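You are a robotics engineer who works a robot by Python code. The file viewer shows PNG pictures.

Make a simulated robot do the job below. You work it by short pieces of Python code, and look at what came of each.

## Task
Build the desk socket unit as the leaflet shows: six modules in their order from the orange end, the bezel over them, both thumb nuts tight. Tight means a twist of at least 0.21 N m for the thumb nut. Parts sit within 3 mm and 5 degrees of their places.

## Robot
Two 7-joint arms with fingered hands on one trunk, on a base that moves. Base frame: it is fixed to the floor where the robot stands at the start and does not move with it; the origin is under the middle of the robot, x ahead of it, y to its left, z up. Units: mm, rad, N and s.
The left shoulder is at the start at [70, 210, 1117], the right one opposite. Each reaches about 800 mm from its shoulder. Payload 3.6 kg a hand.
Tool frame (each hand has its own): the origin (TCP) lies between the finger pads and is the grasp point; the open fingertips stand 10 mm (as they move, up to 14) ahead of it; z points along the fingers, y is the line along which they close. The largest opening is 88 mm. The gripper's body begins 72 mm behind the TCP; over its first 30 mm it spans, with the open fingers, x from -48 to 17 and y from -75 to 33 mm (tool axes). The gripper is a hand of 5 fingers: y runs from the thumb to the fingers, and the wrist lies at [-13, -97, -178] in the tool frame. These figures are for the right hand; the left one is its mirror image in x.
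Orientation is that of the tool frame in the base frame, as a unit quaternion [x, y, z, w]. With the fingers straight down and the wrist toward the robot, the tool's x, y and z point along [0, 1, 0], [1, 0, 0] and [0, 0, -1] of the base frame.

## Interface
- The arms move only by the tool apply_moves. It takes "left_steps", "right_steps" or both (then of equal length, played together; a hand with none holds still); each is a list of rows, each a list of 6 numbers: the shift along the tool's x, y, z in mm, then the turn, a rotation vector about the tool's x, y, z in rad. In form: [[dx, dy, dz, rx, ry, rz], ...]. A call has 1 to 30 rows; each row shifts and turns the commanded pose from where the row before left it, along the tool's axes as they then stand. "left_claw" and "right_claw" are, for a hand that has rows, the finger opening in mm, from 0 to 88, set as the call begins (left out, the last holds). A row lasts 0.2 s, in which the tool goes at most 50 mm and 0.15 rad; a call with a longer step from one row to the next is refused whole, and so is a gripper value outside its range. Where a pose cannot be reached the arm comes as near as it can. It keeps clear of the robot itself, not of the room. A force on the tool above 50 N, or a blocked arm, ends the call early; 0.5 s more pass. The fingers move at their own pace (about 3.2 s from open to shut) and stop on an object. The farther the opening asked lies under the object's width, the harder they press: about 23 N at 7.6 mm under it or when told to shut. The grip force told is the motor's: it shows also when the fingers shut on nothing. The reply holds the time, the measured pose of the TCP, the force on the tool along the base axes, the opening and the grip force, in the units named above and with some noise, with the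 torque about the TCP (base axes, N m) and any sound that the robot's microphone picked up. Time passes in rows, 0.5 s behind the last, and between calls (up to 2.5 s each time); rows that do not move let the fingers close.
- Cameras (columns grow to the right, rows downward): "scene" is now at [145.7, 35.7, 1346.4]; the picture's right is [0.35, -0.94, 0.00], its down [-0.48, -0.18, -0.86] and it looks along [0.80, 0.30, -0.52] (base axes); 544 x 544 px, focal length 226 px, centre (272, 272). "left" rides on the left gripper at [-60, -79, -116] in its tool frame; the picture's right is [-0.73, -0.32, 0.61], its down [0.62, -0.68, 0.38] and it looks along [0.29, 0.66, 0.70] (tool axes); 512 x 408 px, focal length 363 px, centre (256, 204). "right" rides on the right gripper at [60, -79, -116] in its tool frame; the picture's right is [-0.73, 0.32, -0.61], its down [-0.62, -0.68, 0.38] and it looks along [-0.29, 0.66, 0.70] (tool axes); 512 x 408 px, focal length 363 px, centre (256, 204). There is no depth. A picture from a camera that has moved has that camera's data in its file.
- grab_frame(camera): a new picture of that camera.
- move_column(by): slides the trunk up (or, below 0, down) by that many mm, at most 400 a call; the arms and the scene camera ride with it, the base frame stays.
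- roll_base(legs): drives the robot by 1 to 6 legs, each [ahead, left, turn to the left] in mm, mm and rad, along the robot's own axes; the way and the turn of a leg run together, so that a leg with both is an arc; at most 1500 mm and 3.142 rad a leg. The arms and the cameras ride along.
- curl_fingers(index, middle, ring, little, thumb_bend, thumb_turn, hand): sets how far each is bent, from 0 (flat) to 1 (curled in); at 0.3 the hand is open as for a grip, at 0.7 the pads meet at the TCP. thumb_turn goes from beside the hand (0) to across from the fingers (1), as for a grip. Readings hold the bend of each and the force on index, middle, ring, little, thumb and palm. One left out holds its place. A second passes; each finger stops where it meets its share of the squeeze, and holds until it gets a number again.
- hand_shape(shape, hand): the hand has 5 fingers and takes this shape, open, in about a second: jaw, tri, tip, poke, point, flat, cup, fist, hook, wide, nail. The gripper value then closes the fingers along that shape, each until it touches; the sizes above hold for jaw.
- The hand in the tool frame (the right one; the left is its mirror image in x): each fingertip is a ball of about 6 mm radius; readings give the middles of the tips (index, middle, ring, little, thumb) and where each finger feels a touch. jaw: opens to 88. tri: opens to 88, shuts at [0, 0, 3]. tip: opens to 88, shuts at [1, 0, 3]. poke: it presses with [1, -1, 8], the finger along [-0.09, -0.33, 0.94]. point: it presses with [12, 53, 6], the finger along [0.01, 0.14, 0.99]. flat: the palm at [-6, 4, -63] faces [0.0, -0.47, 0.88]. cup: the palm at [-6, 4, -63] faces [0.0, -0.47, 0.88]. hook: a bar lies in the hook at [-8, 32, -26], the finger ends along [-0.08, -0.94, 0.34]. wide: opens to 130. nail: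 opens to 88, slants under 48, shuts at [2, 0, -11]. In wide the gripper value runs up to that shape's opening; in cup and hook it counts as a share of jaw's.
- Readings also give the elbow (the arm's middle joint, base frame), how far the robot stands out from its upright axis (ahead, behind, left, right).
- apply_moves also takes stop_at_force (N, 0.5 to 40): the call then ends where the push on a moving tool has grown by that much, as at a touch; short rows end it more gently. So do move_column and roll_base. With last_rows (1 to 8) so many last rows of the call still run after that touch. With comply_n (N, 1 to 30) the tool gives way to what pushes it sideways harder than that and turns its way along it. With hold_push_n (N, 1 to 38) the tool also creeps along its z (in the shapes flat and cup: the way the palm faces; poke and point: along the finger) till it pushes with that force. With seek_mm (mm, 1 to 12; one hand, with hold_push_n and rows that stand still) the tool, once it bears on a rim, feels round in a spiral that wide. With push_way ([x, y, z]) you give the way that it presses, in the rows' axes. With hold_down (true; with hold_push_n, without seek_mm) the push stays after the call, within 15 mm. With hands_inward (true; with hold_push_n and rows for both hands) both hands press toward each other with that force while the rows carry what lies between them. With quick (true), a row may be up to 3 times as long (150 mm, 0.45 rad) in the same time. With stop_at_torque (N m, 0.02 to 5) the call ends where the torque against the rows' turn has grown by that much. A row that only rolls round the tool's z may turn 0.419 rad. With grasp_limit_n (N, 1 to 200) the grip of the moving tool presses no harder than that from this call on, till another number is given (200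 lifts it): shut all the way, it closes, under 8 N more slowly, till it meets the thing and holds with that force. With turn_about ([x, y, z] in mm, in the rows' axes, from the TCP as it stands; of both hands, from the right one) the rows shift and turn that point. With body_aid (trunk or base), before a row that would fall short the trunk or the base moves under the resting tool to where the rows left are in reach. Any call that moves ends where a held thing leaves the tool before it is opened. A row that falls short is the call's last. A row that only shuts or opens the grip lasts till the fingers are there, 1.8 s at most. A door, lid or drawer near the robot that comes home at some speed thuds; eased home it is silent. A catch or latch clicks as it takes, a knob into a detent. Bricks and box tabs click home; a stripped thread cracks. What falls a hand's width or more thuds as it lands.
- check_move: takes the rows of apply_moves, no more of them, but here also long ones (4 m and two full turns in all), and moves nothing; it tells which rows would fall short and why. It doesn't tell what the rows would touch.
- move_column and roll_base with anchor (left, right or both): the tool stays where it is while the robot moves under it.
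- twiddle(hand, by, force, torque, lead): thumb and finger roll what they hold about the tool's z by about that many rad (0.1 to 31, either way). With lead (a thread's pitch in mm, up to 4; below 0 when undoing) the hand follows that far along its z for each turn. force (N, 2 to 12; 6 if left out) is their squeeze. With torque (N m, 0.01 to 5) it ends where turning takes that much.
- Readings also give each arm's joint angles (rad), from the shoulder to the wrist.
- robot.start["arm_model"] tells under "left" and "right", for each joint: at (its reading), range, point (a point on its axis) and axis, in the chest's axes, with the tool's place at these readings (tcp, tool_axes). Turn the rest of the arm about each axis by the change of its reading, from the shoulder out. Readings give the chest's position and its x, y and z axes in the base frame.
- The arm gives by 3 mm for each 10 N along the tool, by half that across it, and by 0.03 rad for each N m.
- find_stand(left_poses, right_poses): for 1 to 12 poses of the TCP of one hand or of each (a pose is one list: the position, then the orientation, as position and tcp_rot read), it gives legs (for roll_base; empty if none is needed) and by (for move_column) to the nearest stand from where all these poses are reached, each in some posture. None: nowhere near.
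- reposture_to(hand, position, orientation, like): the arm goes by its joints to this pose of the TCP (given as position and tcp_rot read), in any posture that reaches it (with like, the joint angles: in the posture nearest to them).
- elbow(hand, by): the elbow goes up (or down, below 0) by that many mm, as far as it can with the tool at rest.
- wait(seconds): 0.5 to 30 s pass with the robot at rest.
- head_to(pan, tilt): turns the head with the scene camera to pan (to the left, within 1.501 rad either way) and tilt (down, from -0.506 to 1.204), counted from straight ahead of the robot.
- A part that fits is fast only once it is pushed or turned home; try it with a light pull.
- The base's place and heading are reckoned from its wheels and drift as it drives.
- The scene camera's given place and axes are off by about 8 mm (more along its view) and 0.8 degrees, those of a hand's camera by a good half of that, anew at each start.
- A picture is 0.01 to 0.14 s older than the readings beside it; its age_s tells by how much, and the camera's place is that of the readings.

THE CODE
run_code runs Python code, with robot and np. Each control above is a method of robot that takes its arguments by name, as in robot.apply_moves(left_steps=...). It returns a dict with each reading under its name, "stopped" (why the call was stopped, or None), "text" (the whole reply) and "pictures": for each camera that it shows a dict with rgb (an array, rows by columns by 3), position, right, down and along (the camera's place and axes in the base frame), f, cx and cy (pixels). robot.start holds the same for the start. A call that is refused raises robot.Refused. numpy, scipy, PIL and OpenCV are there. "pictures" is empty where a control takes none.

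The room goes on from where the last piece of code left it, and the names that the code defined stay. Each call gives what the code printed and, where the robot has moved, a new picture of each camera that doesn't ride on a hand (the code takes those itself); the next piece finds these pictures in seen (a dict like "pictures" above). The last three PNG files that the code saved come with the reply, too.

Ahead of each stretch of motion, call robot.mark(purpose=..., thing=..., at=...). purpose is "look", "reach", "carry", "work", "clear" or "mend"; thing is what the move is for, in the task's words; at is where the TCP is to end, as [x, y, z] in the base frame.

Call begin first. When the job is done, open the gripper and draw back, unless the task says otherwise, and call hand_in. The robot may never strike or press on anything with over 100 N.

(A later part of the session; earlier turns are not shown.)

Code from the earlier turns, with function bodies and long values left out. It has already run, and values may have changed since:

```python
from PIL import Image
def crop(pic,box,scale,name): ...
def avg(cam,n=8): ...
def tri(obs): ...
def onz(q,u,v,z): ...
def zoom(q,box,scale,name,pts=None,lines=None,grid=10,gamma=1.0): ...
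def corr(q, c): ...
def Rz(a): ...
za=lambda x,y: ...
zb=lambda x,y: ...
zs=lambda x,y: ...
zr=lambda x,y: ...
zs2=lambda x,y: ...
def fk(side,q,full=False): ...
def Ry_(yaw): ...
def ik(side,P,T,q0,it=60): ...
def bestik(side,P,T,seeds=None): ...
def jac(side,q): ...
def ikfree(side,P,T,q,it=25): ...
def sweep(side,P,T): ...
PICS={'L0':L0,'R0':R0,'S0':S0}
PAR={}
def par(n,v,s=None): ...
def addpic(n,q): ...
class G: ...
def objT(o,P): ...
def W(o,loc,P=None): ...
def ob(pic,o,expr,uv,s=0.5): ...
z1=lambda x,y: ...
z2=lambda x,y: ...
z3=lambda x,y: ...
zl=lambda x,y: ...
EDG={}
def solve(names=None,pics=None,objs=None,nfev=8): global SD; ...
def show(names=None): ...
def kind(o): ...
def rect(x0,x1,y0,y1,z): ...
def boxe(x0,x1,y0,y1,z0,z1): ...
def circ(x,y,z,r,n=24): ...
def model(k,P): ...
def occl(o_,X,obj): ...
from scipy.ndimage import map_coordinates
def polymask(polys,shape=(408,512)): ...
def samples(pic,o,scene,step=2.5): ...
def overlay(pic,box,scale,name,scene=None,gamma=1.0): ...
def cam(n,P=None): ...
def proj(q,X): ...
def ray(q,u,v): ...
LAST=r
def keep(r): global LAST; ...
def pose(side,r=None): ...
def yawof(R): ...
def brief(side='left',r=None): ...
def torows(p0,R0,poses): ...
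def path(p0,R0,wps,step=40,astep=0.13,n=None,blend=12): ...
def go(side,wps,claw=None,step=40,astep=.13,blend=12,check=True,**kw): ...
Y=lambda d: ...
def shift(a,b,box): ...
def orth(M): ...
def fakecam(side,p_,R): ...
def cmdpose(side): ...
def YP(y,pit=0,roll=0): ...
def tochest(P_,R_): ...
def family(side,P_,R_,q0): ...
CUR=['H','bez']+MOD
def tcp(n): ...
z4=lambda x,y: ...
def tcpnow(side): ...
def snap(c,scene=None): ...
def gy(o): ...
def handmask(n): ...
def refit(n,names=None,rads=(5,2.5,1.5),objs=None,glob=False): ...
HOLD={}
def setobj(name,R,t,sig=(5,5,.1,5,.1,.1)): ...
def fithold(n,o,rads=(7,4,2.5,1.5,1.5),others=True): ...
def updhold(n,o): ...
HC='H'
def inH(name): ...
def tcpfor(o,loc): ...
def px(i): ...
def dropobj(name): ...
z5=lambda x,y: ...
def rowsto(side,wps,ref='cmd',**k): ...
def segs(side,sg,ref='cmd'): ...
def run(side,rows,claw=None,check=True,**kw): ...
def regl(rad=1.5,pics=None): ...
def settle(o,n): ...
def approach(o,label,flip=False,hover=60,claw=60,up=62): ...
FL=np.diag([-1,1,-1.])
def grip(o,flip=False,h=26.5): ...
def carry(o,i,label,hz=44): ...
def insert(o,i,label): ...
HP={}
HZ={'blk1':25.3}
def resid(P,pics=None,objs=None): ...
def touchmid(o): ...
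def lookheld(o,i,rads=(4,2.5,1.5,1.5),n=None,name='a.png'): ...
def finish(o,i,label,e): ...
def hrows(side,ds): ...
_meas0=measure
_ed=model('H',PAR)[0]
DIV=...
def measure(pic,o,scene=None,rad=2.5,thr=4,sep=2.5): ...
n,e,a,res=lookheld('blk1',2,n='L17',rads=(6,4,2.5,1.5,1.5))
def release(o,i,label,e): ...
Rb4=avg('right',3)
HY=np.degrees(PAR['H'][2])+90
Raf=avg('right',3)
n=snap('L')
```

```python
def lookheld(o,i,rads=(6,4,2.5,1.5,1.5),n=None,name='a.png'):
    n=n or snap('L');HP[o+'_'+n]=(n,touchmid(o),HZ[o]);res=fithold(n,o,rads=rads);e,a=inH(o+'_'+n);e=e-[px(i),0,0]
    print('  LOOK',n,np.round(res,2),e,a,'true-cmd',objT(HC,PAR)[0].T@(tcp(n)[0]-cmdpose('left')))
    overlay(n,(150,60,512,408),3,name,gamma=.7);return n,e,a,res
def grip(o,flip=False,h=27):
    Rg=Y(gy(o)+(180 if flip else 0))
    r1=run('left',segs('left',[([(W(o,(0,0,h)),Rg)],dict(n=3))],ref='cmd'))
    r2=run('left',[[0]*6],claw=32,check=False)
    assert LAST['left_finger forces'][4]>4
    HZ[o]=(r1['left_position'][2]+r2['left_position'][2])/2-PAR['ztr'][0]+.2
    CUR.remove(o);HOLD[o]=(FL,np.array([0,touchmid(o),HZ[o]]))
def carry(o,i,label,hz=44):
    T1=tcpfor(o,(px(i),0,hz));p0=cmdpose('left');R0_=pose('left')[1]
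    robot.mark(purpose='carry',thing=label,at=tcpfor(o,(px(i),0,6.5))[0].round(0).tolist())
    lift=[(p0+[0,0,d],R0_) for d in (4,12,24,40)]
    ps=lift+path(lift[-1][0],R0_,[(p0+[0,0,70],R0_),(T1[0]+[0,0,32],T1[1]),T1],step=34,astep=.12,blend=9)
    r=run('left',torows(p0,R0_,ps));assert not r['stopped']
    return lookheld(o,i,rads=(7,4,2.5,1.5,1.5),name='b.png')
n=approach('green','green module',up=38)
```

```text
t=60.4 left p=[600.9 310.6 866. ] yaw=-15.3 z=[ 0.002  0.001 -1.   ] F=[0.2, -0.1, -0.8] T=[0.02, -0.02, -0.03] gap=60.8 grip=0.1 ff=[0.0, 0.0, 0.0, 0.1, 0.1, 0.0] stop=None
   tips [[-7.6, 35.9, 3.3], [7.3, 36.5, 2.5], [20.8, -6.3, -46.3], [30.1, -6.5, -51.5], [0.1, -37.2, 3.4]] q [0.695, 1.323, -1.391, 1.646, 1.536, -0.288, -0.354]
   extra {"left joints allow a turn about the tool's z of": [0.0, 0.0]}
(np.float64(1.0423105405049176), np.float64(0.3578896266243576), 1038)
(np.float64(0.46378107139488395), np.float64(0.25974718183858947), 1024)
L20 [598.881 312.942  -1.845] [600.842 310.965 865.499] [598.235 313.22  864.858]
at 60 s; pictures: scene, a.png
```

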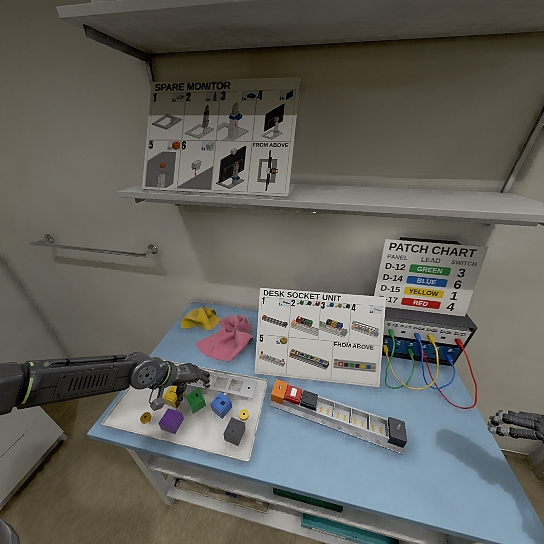

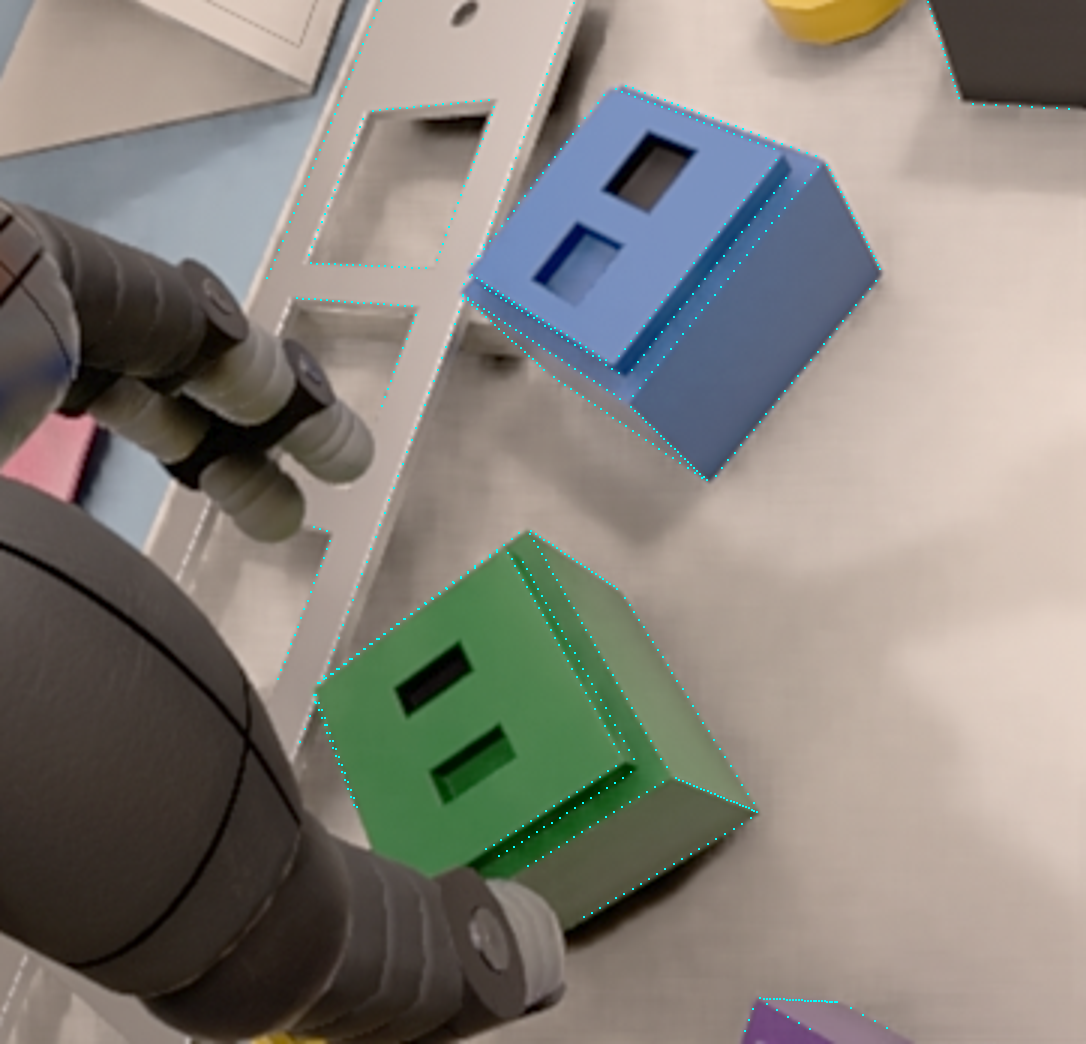

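```python
def segs(side,sg,ref='cmd'):
    p0,R0=tcpnow(side)
    if ref=='cmd': p0=cmdpose(side)
    elif ref!='vis': p0=ref*p0+(1-ref)*cmdpose(side)
    ps=[];a,b=p0,R0
    for wps,k in sg:
        ps+=path(a,b,wps,**k);a,b=ps[-1]
    return torows(p0,R0,ps)
def grip(o,flip=False,h=27):
    Rg=Y(gy(o)+(180 if flip else 0))
    r1=run('left',segs('left',[([(W(o,(0,0,h)),Rg)],dict(n=3))],ref=.5))
    r2=run('left',[[0]*6],claw=32,check=False)
    assert LAST['left_finger forces'][4]>4
    HZ[o]=(r1['left_position'][2]+r2['left_position'][2])/2-PAR['ztr'][0]+.2
    CUR.remove(o);HOLD[o]=(FL,np.array([0,touchmid(o),HZ[o]]))
grip('green');n,e,a,res=carry('green',3,'green module to pocket 3')
```

```text
t=61.5 left p=[600.4 312.6 833.4] yaw=-15.7 z=[ 0.  0. -1.] F=[-0.4, -0.1, 0.6] T=[0.0, -0.01, 0.0] gap=60.8 grip=0.0 ff=[0.0, 0.1, 0.0, 0.0, 0.0, 0.1] stop=None
   tips [[-7.6, 35.9, 3.3], [7.3, 36.5, 2.5], [20.8, -6.3, -46.3], [30.1, -6.5, -51.5], [0.1, -37.2, 3.4]] q [0.679, 1.251, -1.433, 1.534, 1.703, -0.237, -0.55]
   extra {"left joints allow a turn about the tool's z of": [0.0, 0.0]}
t=62.9 left p=[600.4 312.8 833.2] yaw=-15.6 z=[ 0.  0. -1.] F=[0.4, 0.4, -1.4] T=[0.0, -0.01, -0.01] gap=33.1 grip=10.0 ff=[7.8, 8.7, 0.0, 0.1, 16.5, 0.0] stop=None
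   tips [[-7.3, 22.0, 3.4], [8.0, 23.1, 3.3], [21.5, -5.8, -50.6], [29.5, -6.9, -55.0], [-0.4, -25.7, 2.7]] q [0.679, 1.251, -1.433, 1.534, 1.7, -0.237, -0.546]
   extra {'left_mean force': [0.12, -0.14, 0.25], 'left_touch': [[-6.7, 20.0, 3.4], [7.4, 20.0, 2.9], None, None, [-0.4, -21.8, 2.3]], 'right_mean force': [-0.07, 0.05, 0.08], "left joints allow a turn about the tool's z of": [0.0, 0.0]}
t=68.1 left p=[810.4 -15.1 879.4] yaw=15.7 z=[-0.001 -0.004 -1.   ] F=[0.0, 0.2, -0.4] T=[0.0, 0.0, 0.0] gap=35.0 grip=8.3 ff=[4.0, 4.5, 0.1, 0.1, 8.5, 0.0] stop=None
   tips [[-7.5, 23.9, 4.3], [8.3, 23.0, 3.0], [21.2, -3.8, -54.7], [31.0, -5.5, -59.1], [0.2, -26.1, 3.1]] q [0.813, 0.26, -1.283, 1.396, 0.25, -1.206, 1.204]
   extra {'left_touch': [[-7.7, 18.3, 3.5], [8.2, 19.1, 3.5], None, None, [0.2, -23.4, 3.1]], "left joints allow a turn about the tool's z of": [1.92, -0.349]}
hold green [-0.06 -1.89 28.39] rot deg [ 0.1   0.84 -0.22] sd [0.072 0.067 0.001 0.188 0.002 0.002]
  LOOK L21 [  0.24   0.13 816.  ] [-0.802 -1.516 42.615] [-0.192  0.633 -0.263] true-cmd [-1.559  1.868 -1.469]
at 68 s; pictures: scene, b.png
```

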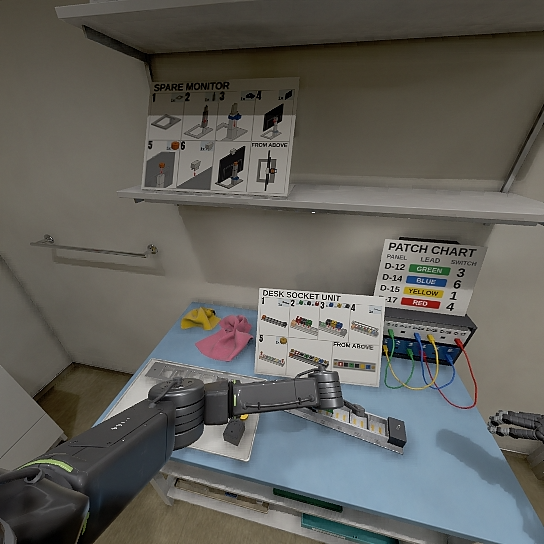

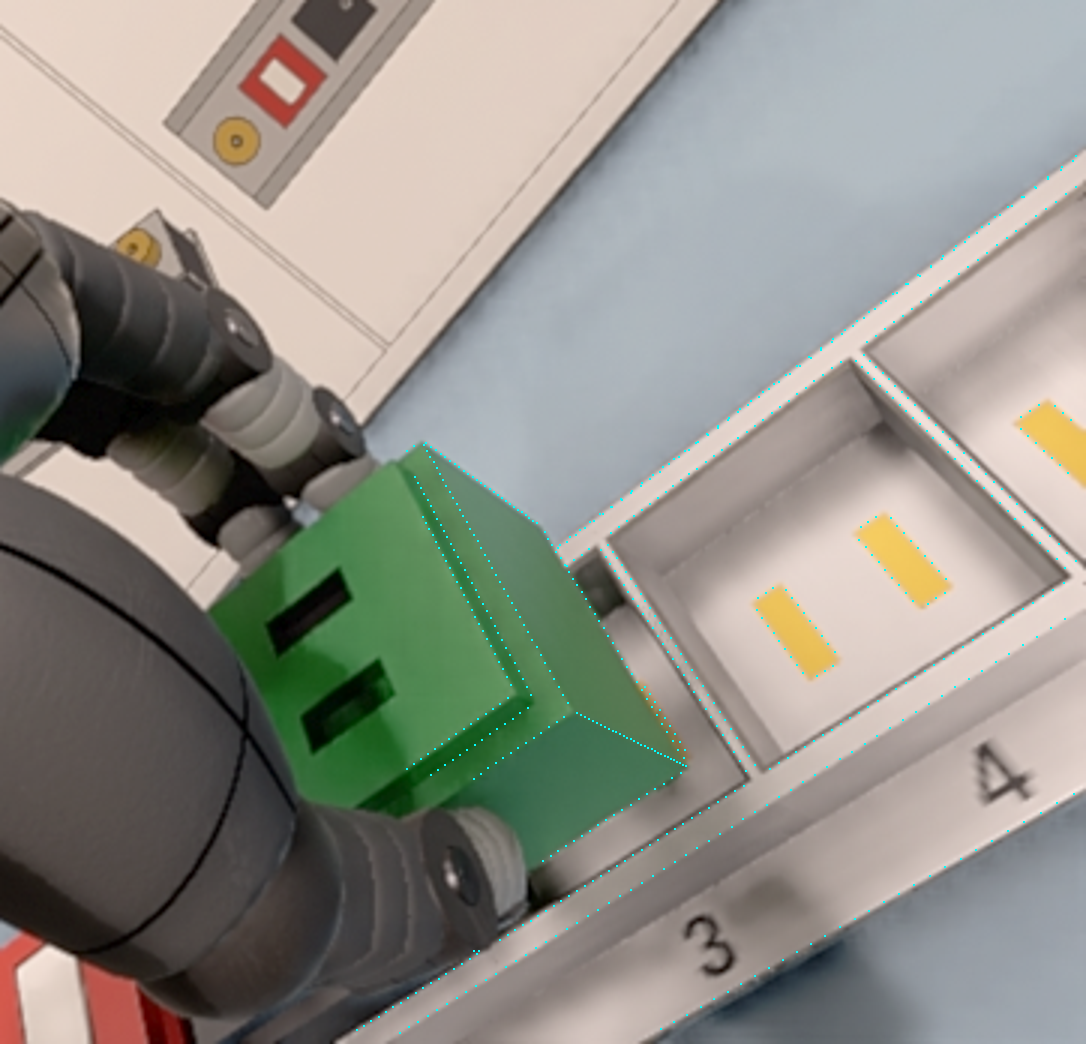

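```python
def torim(o,i):
    run('left',segs('left',[([tcpfor(o,(px(i),0,36)),tcpfor(o,(px(i),0,27))],dict(n=4,blend=2))],ref=.65))
    return lookheld(o,i)
def lower(o,i,e,a,res):
    assert np.abs(e[:2]).max()<3 and np.abs(a).max()<1.6 and res[0]<.65
    zend=33-HOLD[o][1][2];d=e[2]-zend;d0=min(2,max(0,e[2]-24.5))
    run('left',hrows('left',[(-.8*e[0],-.8*e[1],-d0)]+[(0,0,-(d-d0)/4)]*4),stop_at_force=6)
    return lookheld(o,i)
def place(o,i,label):
    n,e,a,res=torim(o,i);n,e,a,res=lower(o,i,e,a,res);assert e[2]<14
    return release(o,i,label,e)
n=place('green',3,'green module')
```

```text
t=69.5 left p=[811.9 -15.2 862. ] yaw=16.4 z=[ 0.003 -0.01  -1.   ] F=[0.4, -0.5, -0.3] T=[-0.01, 0.02, -0.02] gap=35.8 grip=10.1 ff=[3.7, 3.8, 0.0, 0.1, 7.6, 0.0] stop=None
   tips [[-6.3, 22.9, 2.6], [5.9, 23.3, 3.7], [21.2, -3.8, -54.7], [31.0, -5.5, -59.1], [0.2, -26.1, 3.1]] q [0.794, 0.239, -1.285, 1.339, 0.223, -1.161, 1.22]
   extra {'left_touch': [[-6.3, 18.9, 3.1], [6.0, 18.8, 3.9], None, None, [-0.6, -23.1, 3.4]], "left joints allow a turn about the tool's z of": [1.92, -0.349]}
hold green [-2.19 -2.32 28.27] rot deg [ 0.48 -3.33  0.21] sd [0.084 0.063 0.002 0.17  0.002 0.002]
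  LOOK L22 [  0.38   0.18 733.  ] [ 2.484 -0.539 26.298] [-0.485 -3.984 -0.053] true-cmd [-0.74   0.874 -1.786]
Traceback (most recent call last):
  File "code44", line 13, in <module>
    n=place('green',3,'green module')
  File "code44", line 11, in place
    n,e,a,res=torim(o,i);n,e,a,res=lower(o,i,e,a,res);assert e[2]<14
                                   ~~~~~^^^^^^^^^^^^^
  File "code44", line 6, in lower
    assert np.abs(e[:2]).max()<3 and np.abs(a).max()<1.6 and res[0]<.65
           ^^^^^^^^^^^^^^^^^^^^^^^^^^^^^^^^^^^^^^^^^^^^^^^^^^^^^^^^^^^^
AssertionError
at 69 s; pictures: scene, a.png
```

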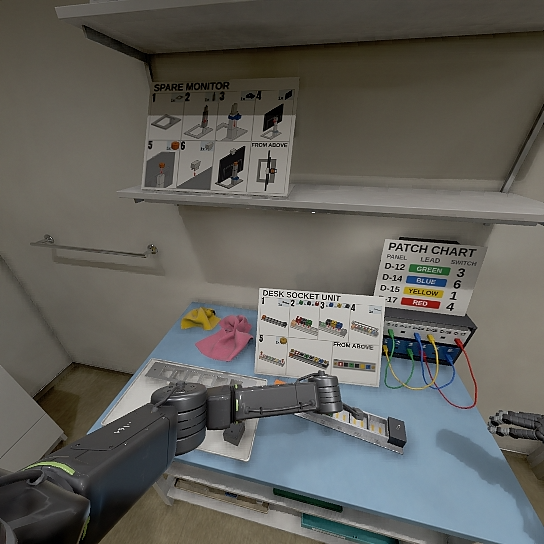

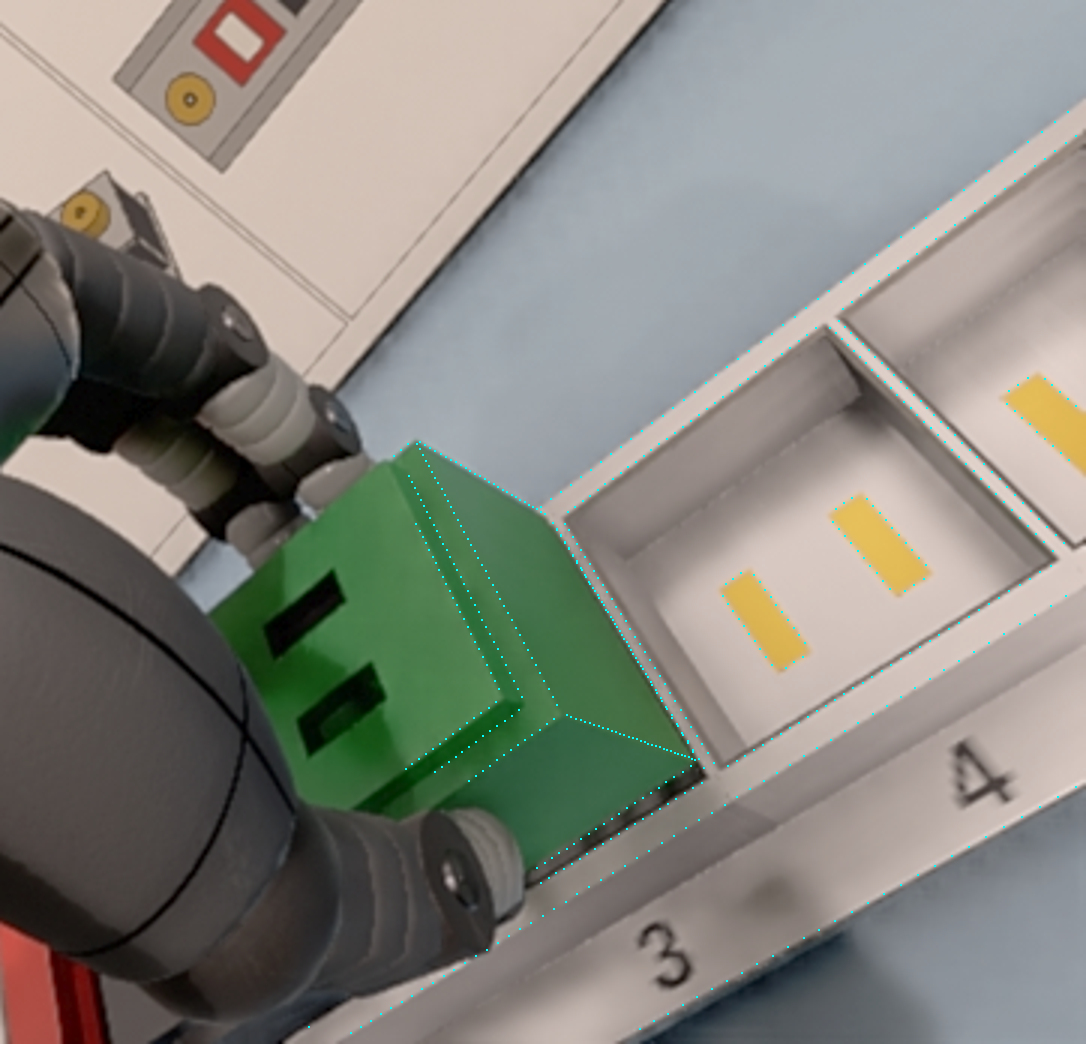

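```python
run('left',segs('left',[([tcpfor('green',(px(3),0,26))],dict(n=2))],ref='vis'))
n,e,a,res=lookheld('green',3)
n,e,a,res=lower('green',3,e,a,res);assert e[2]<14
n=release('green',3,'green module',e)
```

```text
t=70.3 left p=[811.6 -14.9 861.8] yaw=16.3 z=[-0.001  0.058 -0.998] F=[0.7, 0.3, 0.0] T=[0.01, 0.01, -0.02] gap=35.4 grip=10.8 ff=[5.2, 5.6, 0.0, 0.0, 10.8, 0.0] stop=None
   tips [[-6.3, 22.9, 2.6], [7.1, 23.0, 2.7], [21.2, -3.8, -54.7], [31.0, -5.5, -59.1], [0.2, -26.1, 3.1]] q [0.805, 0.213, -1.307, 1.319, 0.187, -1.211, 1.215]
   extra {'left_touch': [[-6.7, 19.2, 3.0], [6.6, 19.0, 2.7], None, None, [0.5, -23.0, 2.5]], "left joints allow a turn about the tool's z of": [1.92, -0.349]}
hold green [-1.04 -1.83 28.05] rot deg [-0.13 -1.08 -0.51] sd [0.08  0.074 0.002 0.168 0.002 0.002]
  LOOK L23 [  0.27   0.15 740.  ] [-0.845  0.161 26.415] [0.949 2.162 0.645] true-cmd [-0.255  0.249 -1.93 ]
Traceback (most recent call last):
  File "code45", line 4, in <module>
    n,e,a,res=lower('green',3,e,a,res);assert e[2]<14
              ~~~~~^^^^^^^^^^^^^^^^^^^
  File "code44", line 6, in lower
    assert np.abs(e[:2]).max()<3 and np.abs(a).max()<1.6 and res[0]<.65
           ^^^^^^^^^^^^^^^^^^^^^^^^^^^^^^^^^^^^^^^^^^^^^^^^^^^^^^^^^^^^
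AssertionError
at 70 s; pictures: scene, a.png
```

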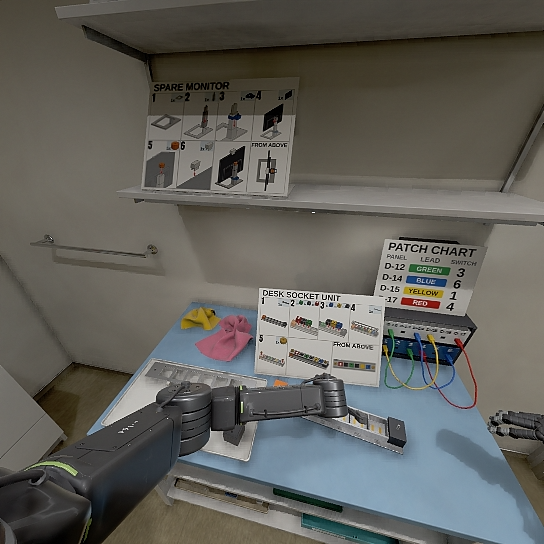

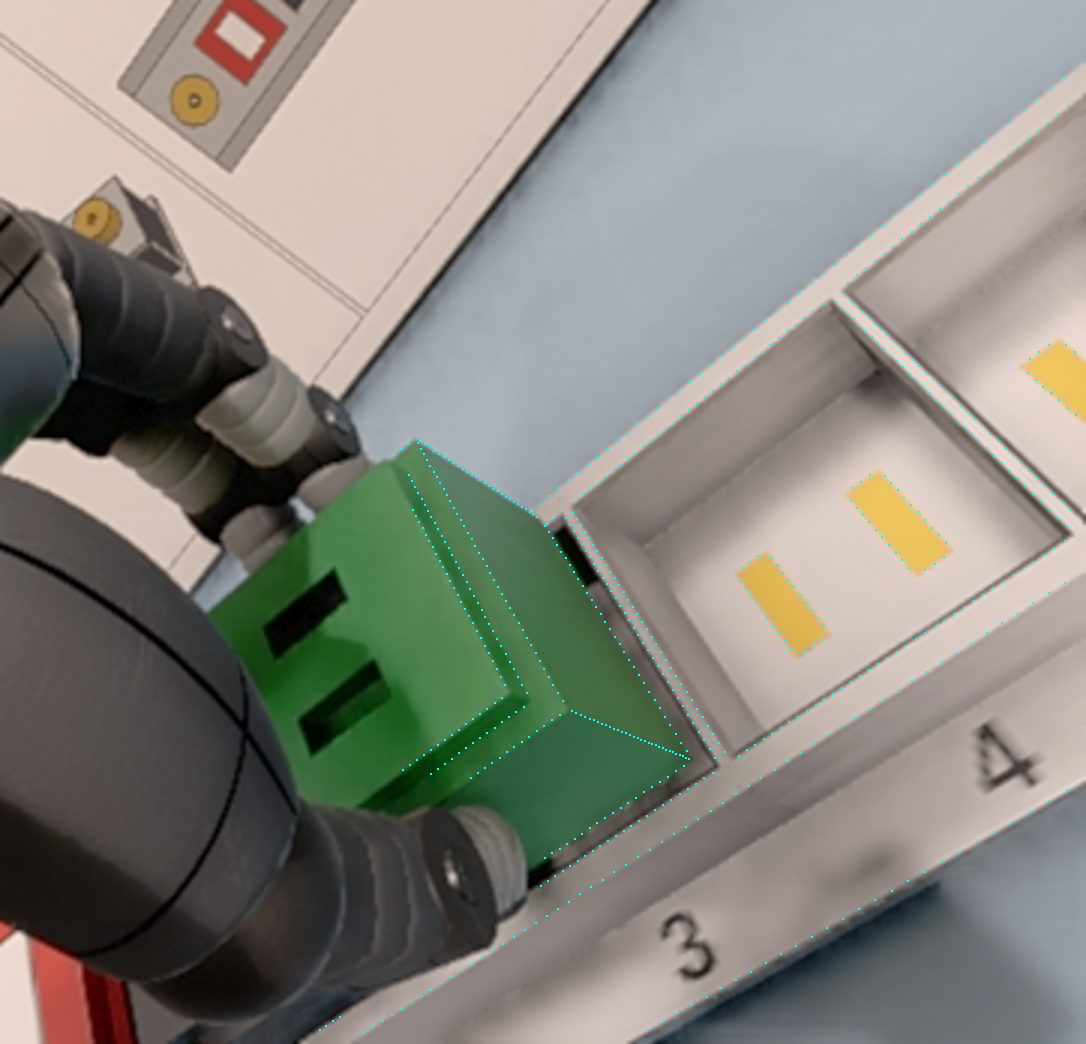

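```python
def lower(o,i,e,a,res):
    assert np.abs(e[:2]).max()<3 and np.abs(a).max()<3 and res[0]<.65
    zend=33-HOLD[o][1][2];z1=e[2]-min(2,max(0,e[2]-24.5));x,y=px(i)+.2*e[0],.2*e[1]
    run('left',segs('left',[([tcpfor(o,(x,y,z1))],dict(n=1)),([tcpfor(o,(x,y,zend))],dict(n=4))],ref='vis'),stop_at_force=6)
    return lookheld(o,i)
n,e,a,res=lower('green',3,e,a,res);assert e[2]<14
n=release('green',3,'green module',e)
```

```text
t=72.0 left p=[811.6 -15.8 839.3] yaw=15.8 z=[-0.009  0.024 -1.   ] F=[0.1, 0.8, 0.2] T=[-0.03, -0.04, -0.01] gap=34.9 grip=9.7 ff=[4.4, 4.9, 0.0, 0.0, 8.7, 0.1] stop=None
   tips [[-8.0, 22.8, 4.2], [7.1, 23.0, 2.7], [21.2, -3.8, -54.7], [31.0, -5.5, -59.1], [0.2, -26.1, 3.1]] q [0.777, 0.201, -1.3, 1.251, 0.19, -1.127, 1.21]
   extra {'left_touch': [[-8.6, 19.4, 4.3], [7.3, 19.0, 2.6], None, None, [0.3, -22.9, 2.6]], "left joints allow a turn about the tool's z of": [0.873, -0.524]}
hold green [-0.5  -1.97 28.16] rot deg [-0.05  0.31 -0.31] sd [0.164 0.185 0.002 0.187 0.005 0.003]
  LOOK L24 [  0.31   0.12 708.  ] [-0.033 -0.595  5.282] [-0.008  1.769 -0.014] true-cmd [ 1.022 -0.022 -1.043]
t=73.6 left p=[811.5 -16.1 839.2] yaw=15.8 z=[-0.009  0.024 -1.   ] F=[0.0, -0.4, -0.4] T=[0.04, 0.01, 0.01] gap=56.2 grip=0.0 ff=[0.0, 0.0, 0.0, 0.0, 0.0, 0.0] stop=None
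   tips [[-7.9, 33.1, 3.8], [7.8, 32.6, 4.0], [20.2, -5.1, -46.1], [30.3, -7.0, -54.2], [-0.1, -34.3, 2.6]] q [0.777, 0.201, -1.3, 1.251, 0.19, -1.127, 1.21]
   extra {'left_mean force': [0.05, 0.17, 0.0], 'right_mean force': [-0.02, 0.08, 0.08], "left joints allow a turn about the tool's z of": [0.873, -0.524]}
hold green [-0.75 -2.32 30.44] rot deg [ 0.43 -1.25 -0.43] sd [0.408 0.293 0.002 0.443 0.003 0.006]
SETTLED (np.float64(0.31355866417638), np.float64(0.14252548104040014), 680) L25 [ 0.518 -1.061  2.715] [-0.5    0.196  0.109]
at 74 s; pictures: scene, a.png, b.png
```

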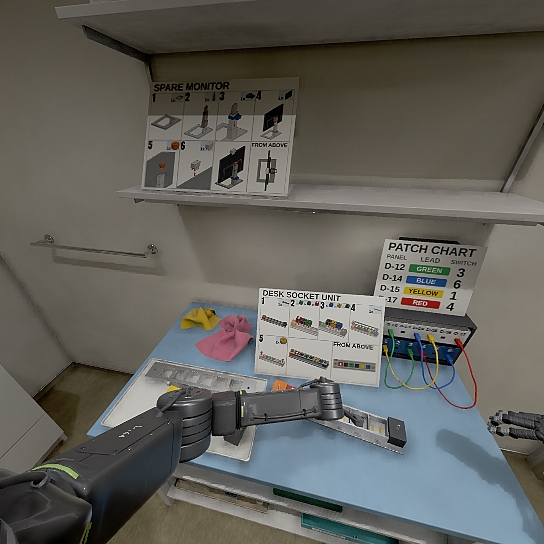

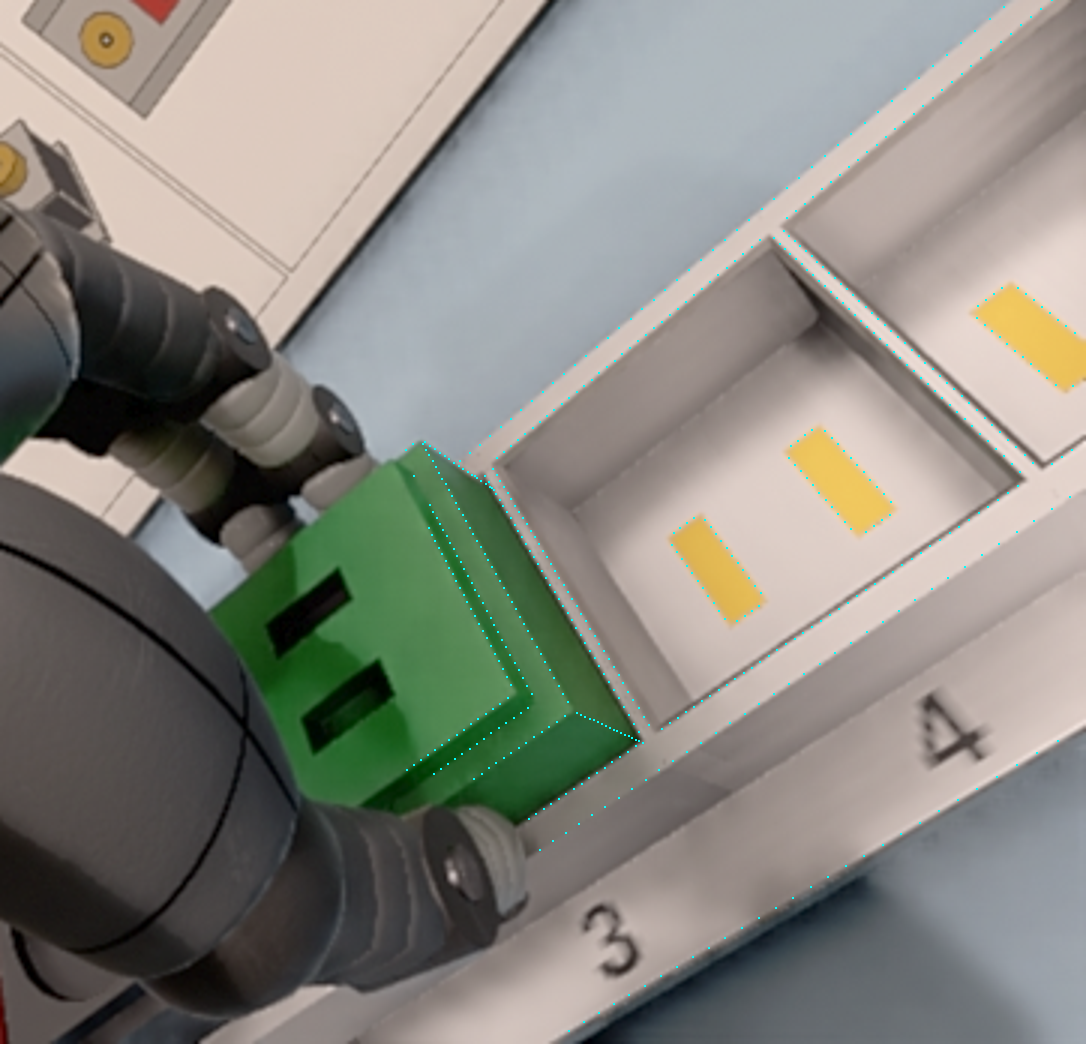

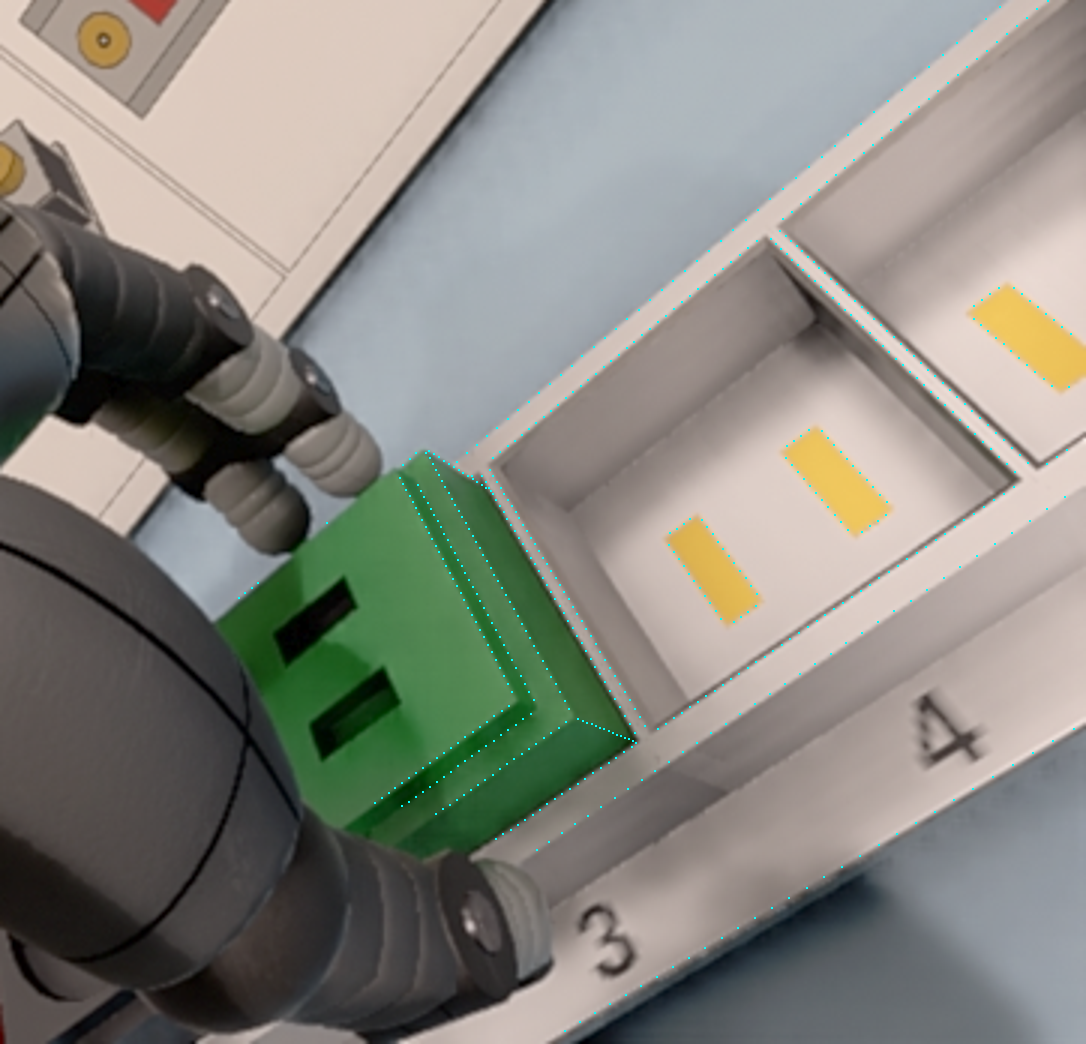

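```python
q=avg('scene',6);zoom(q,(215,405,255,450),20,'a.png',gamma=.6,grid=0)
print(gy('blk2'),PAR['blk2'])
p0,R0_=tcpnow('left')
for dy,pt,ro in [(0,0,0),(180,0,0),(0,0,15),(0,0,-15),(0,0,-25),(0,-8,-15),(0,-8,-25)]:
    Rg=YP(gy('blk2')+dy,pt,ro);h=W('blk2',(0,0,60))
    rows=segs('left',[([(p0+[0,0,62],R0_),(h+[0,0,35],Rg),(h,Rg),(h-[0,0,33],Rg)],dict(step=42,astep=.135,blend=10))])
    print((dy,pt,ro),Rg[:,2],robot.check_move(left_steps=rows)['text'].split('left fingertips')[0].strip())
    for dz in (0,100):
        b=sweep('left',*tochest(W('blk2',(0,0,27-dz)),Rg));b2=sweep('left',*tochest(W('blk2',(0,0,70-dz)),Rg));print('    trunk',dz,round(b[0],2),round(b2[0],2),b[1])
```

```text
105.81035830930534 [607.75  158.765   0.276]
(0, 0, 0) [ 0.  0. -1.] left hand would fall short: row 14, 15 (row 14: joint 6, 7 at its end (1 is at the shoulder); short by 12.0 mm and 0.07 rad; another posture of the arm reaches the last pose; with body_aid the robot looks for a place from which the rows are in reach)
    trunk 0 -0.08 -0.12 [ 0.039 -0.484  0.226  1.669 -1.111 -1.449  1.369]
    trunk 100 0.08 0.01 [ 0.078 -0.32   0.188  1.269 -1.008 -1.32   1.68 ]
(180, 0, 0) [ 0.  0. -1.] every row is in reach
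    trunk 0 0.78 0.72 [ 1.017  0.987 -1.78   1.542  2.084 -0.638 -1.491]
    trunk 100 0.77 0.76 [ 0.782  0.758 -1.68   1.121 -0.879  0.649  1.314]
(0, 0, 15) [-0.249 -0.071 -0.966] every row is in reach
    trunk 0 -0.05 -0.1 [ 1.343  0.406 -2.273  1.477 -1.768  1.465 -0.416]
    trunk 100 0.09 0.03 [ 1.078  0.243 -2.283  1.035  1.344 -1.319  2.596]
(0, 0, -15) [ 0.249  0.071 -0.966] left hand would fall short: row 11, 12, 13, 14, 15 (row 11: joint 6, 7 at its end (1 is at the shoulder); short by 9.0 mm and 0.052 rad; another posture of the arm reaches the last pose; with body_aid the robot looks for a place from which the rows are in reach)
    trunk 0 0.03 -0.03 [-0.142 -0.299  0.001  1.791  2.202  1.386 -1.498]
    trunk 100 0.2 0.1 [-0.08  -0.189 -0.023  1.392 -0.911 -1.214  1.95 ]
(0, 0, -25) [ 0.407  0.115 -0.906] left hand would fall short: row 12, 13, 14 (row 12: the arm would meet the robot's body; short by 8.0 mm and 0.052 rad; another posture of the arm reaches the last pose; with body_aid the robot looks for a place from which the rows are in reach)
    trunk 0 0.13 0.07 [-0.236 -0.274 -0.032  1.831 -0.952 -1.229  1.804]
    trunk 100 0.25 0.19 [-0.155 -0.156 -0.069  1.42  -0.971 -1.084  2.144]
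(0, -8, -15) [ 0.286 -0.059 -0.957] left hand would fall short: row 12, 13, 14, 15 (row 12: joint 6, 7 at its end (1 is at the shoulder); short by 12.0 mm and 0.07 rad; another posture of the arm reaches the last pose; with body_aid the robot looks for a place from which the rows are in reach)
    trunk 0 0.03 -0.07 [-0.135 -0.325  0.087  1.849  2.356  1.38  -1.602]
    trunk 100 0.22 0.12 [-0.097 -0.178  0.03   1.468 -0.731 -1.189  1.839]
(0, -8, -25) [ 0.441 -0.006 -0.897] left hand would fall short: row 11, 12, 13, 14, 15 (row 11: joint 6, 7 at its end (1 is at the shoulder); short by 19.0 mm and 0.122 rad; another posture of the arm reaches the last pose; with body_aid the robot looks for a place from which the rows are in reach)
    trunk 0 0.11 0.07 [-0.234 -0.288  0.038  1.89  -0.774 -1.226  1.706]
    trunk 100 0.32 0.22 [-0.171 -0.073 -0.1    1.496 -0.73  -1.098  2.095]
at 74 s; pictures: scene, a.png
```

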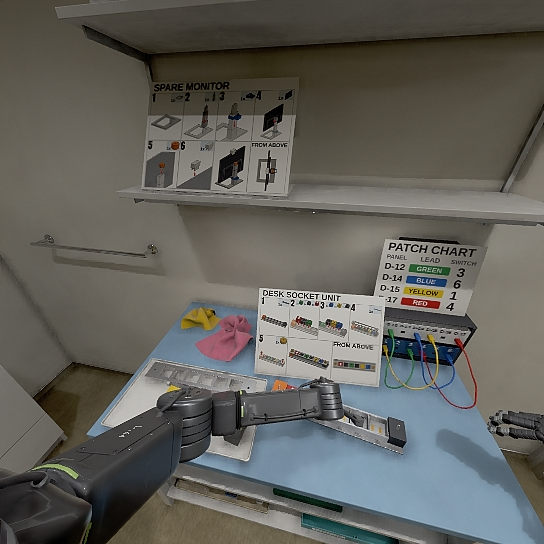

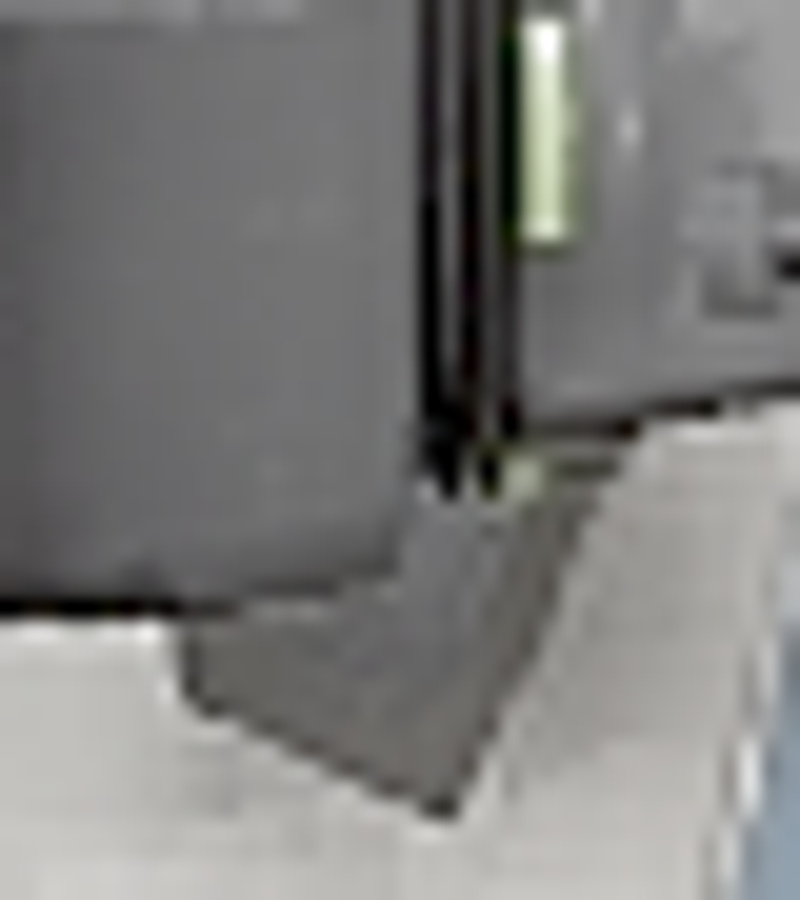

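```python
ims=[]
for nm in('S0','S1','S2'):
  for o in('blk1','blk2'):
    c=proj(cam(nm),W(o,(0,0,38))).round().astype(int);im=PICS[nm]['rgb'][c[1]-14:c[1]+14,c[0]-14:c[0]+14];ims.append(np.clip(im*2.5,0,255).astype(np.uint8))
    g=PICS[nm]['rgb'].mean(2);print(nm,o,[float(map_coordinates(g,(proj(cam(nm),W(o,(x,0,37)))[::-1]-.5)[:,None],order=1)[0].round(1)) for x in(-9.5,0,9.5)])
Image.fromarray(np.hstack(ims)).resize((28*6*8,28*8),Image.BICUBIC).save('a.png')
for pt,ro,dyaw,hz in [(0,0,0,15),(0,0,15,30),(0,0,25,30),(0,3,15,30),(0,5,15,30),(0,5,0,25),(0,8,10,25),(-3,3,15,30),(-3,0,15,30),(3,3,15,30)]:
    Rg=YP(gy('blk2'),pt,ro);h=W('blk2',(0,0,58))
    rows=segs('left',[([(p0+[0,0,55],R0_),(h+[0,0,hz],YP(gy('blk2')-dyaw,pt,ro)),(h,Rg)],dict(step=42,astep=.12,blend=10)),([(h-[0,0,31],Rg)],dict(n=3))])
    print((pt,ro,dyaw,hz),len(rows),robot.check_move(left_steps=rows)['text'].split('left fingertips')[0].strip()[:150])
```

```text
S0 blk1 [9.1, 38.0, 13.7]
S0 blk2 [41.5, 63.2, 57.6]
S1 blk1 [36.8, 42.9, 42.1]
S1 blk2 [27.2, 72.0, 72.7]
S2 blk1 [25.2, 43.7, 39.6]
S2 blk2 [32.9, 69.9, 57.8]
(0, 0, 0, 15) 20 left hand would fall short: row 15, 16 (row 15: joint 6, 7 at its end (1 is at the shoulder); short by 6.0 mm and 0.035 rad; another posture of the ar
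(0, 0, 15, 30) 19 left hand would fall short: row 15 (row 15: joint 6, 7 at its end (1 is at the shoulder); short by 11.0 mm and 0.105 rad; another posture of the arm r
(0, 0, 25, 30) 19 left hand would fall short: row 15 (row 15: joint 6, 7 at its end (1 is at the shoulder); short by 7.0 mm and 0.105 rad; another posture of the arm re
(0, 3, 15, 30) 19 every row is in reach
(0, 5, 15, 30) 19 every row is in reach
(0, 5, 0, 25) 20 every row is in reach
(0, 8, 10, 25) 19 every row is in reach
(-3, 3, 15, 30) 19 every row is in reach
(-3, 0, 15, 30) 19 left hand would fall short: row 16 (row 16: joint 6, 7 at its end (1 is at the shoulder); short by 5.0 mm and 0.052 rad; another posture of the arm re
(3, 3, 15, 30) 19 left hand would fall short: row 16 (row 16: joint 6, 7 at its end (1 is at the shoulder); short by 6.0 mm and 0.052 rad; another posture of the arm re
at 74 s; pictures: scene, a.png
```

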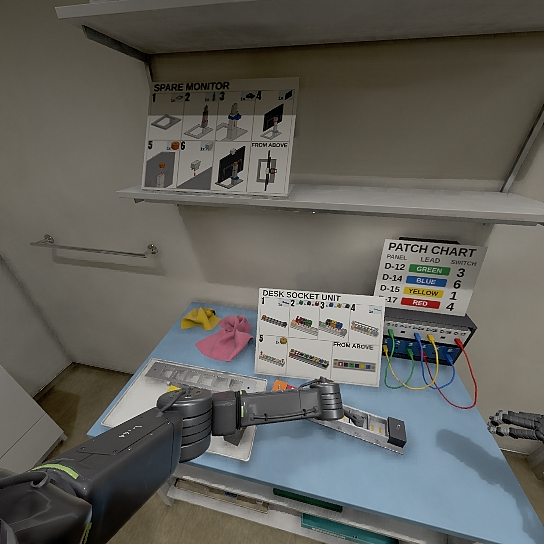

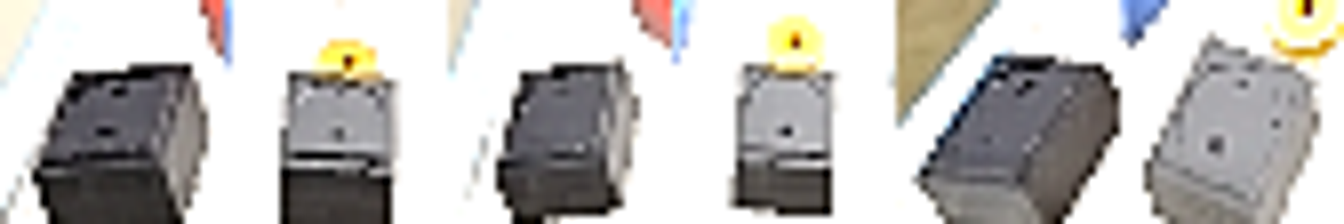

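```python
ro=6;Rg=YP(gy('blk2'),0,ro);h=W('blk2',(0,0,58));HOLD['blk2']=(Rg.T@objT('blk2',PAR)[0],Rg.T@np.array([0,0,-27.]));T1=tcpfor('blk2',(px(4),0,44))
mid=(h+[0,0,30],YP(gy('blk2')-15,0,ro))
c=robot.check_move(left_steps=torows(cmdpose('left'),R0_,[(p0+[0,0,55],R0_),mid,(h,Rg),(h-[0,0,31],Rg),(h+[0,0,9],Rg),(h+[0,0,40],mid[1]),(T1[0]+[0,0,32],T1[1]),T1,tcpfor('blk2',(px(4),0,5))]));print(c['text'])
assert 'short' not in c['text']
robot.mark(purpose='reach',thing='black module for pocket 4',at=W('blk2',(0,0,27)).round(0).tolist())
run('left',segs('left',[([(p0+[0,0,58],R0_),mid,(h,Rg)],dict(step=42,astep=.12,blend=10))]),claw=60)
n=snap('L');print(refit(n,rads=(6,4,2.5)));print(refit(n,['blk2'],rads=(2,1.5)));print(n,PAR['blk2'],tcp(n)[0],cmdpose('left'));overlay(n,(150,60,512,408),3,'a.png',gamma=.7)
```

```text
every row is in reach
left fingertips at the last pose, as now bent (base frame): [[858.0, -62.0, 834.0], [854.0, -48.0, 836.0], [815.0, -50.0, 888.0], [811.0, -41.0, 896.0], [791.0, -73.0, 836.0]]
t=77.5 left p=[607.2 159.3 863.2] yaw=105.7 z=[-0.102 -0.032 -0.994] F=[-1.1, 0.2, 0.1] T=[0.0, 0.0, 0.02] gap=62.4 grip=0.1 ff=[0.0, 0.0, 0.0, 0.0, 0.0, 0.0] stop=None
   tips [[-7.9, 35.9, 4.1], [6.8, 35.6, 4.1], [21.8, -5.6, -45.6], [31.0, -7.0, -52.1], [0.3, -36.7, 2.9]] q [1.527, 0.405, -2.433, 1.714, 1.346, -1.363, 2.972]
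   extra {"left joints allow a turn about the tool's z of": [2.269, 0.0]}
(np.float64(0.7967504914688995), np.float64(0.35551295433262636), 1181)
(np.float64(0.6520265661393659), np.float64(0.2912143228283717), 1170)
L26 [607.844 158.972   0.271] [607.899 159.222 863.617] [608.782 159.556 863.079]
at 77 s; pictures: scene, a.png
```

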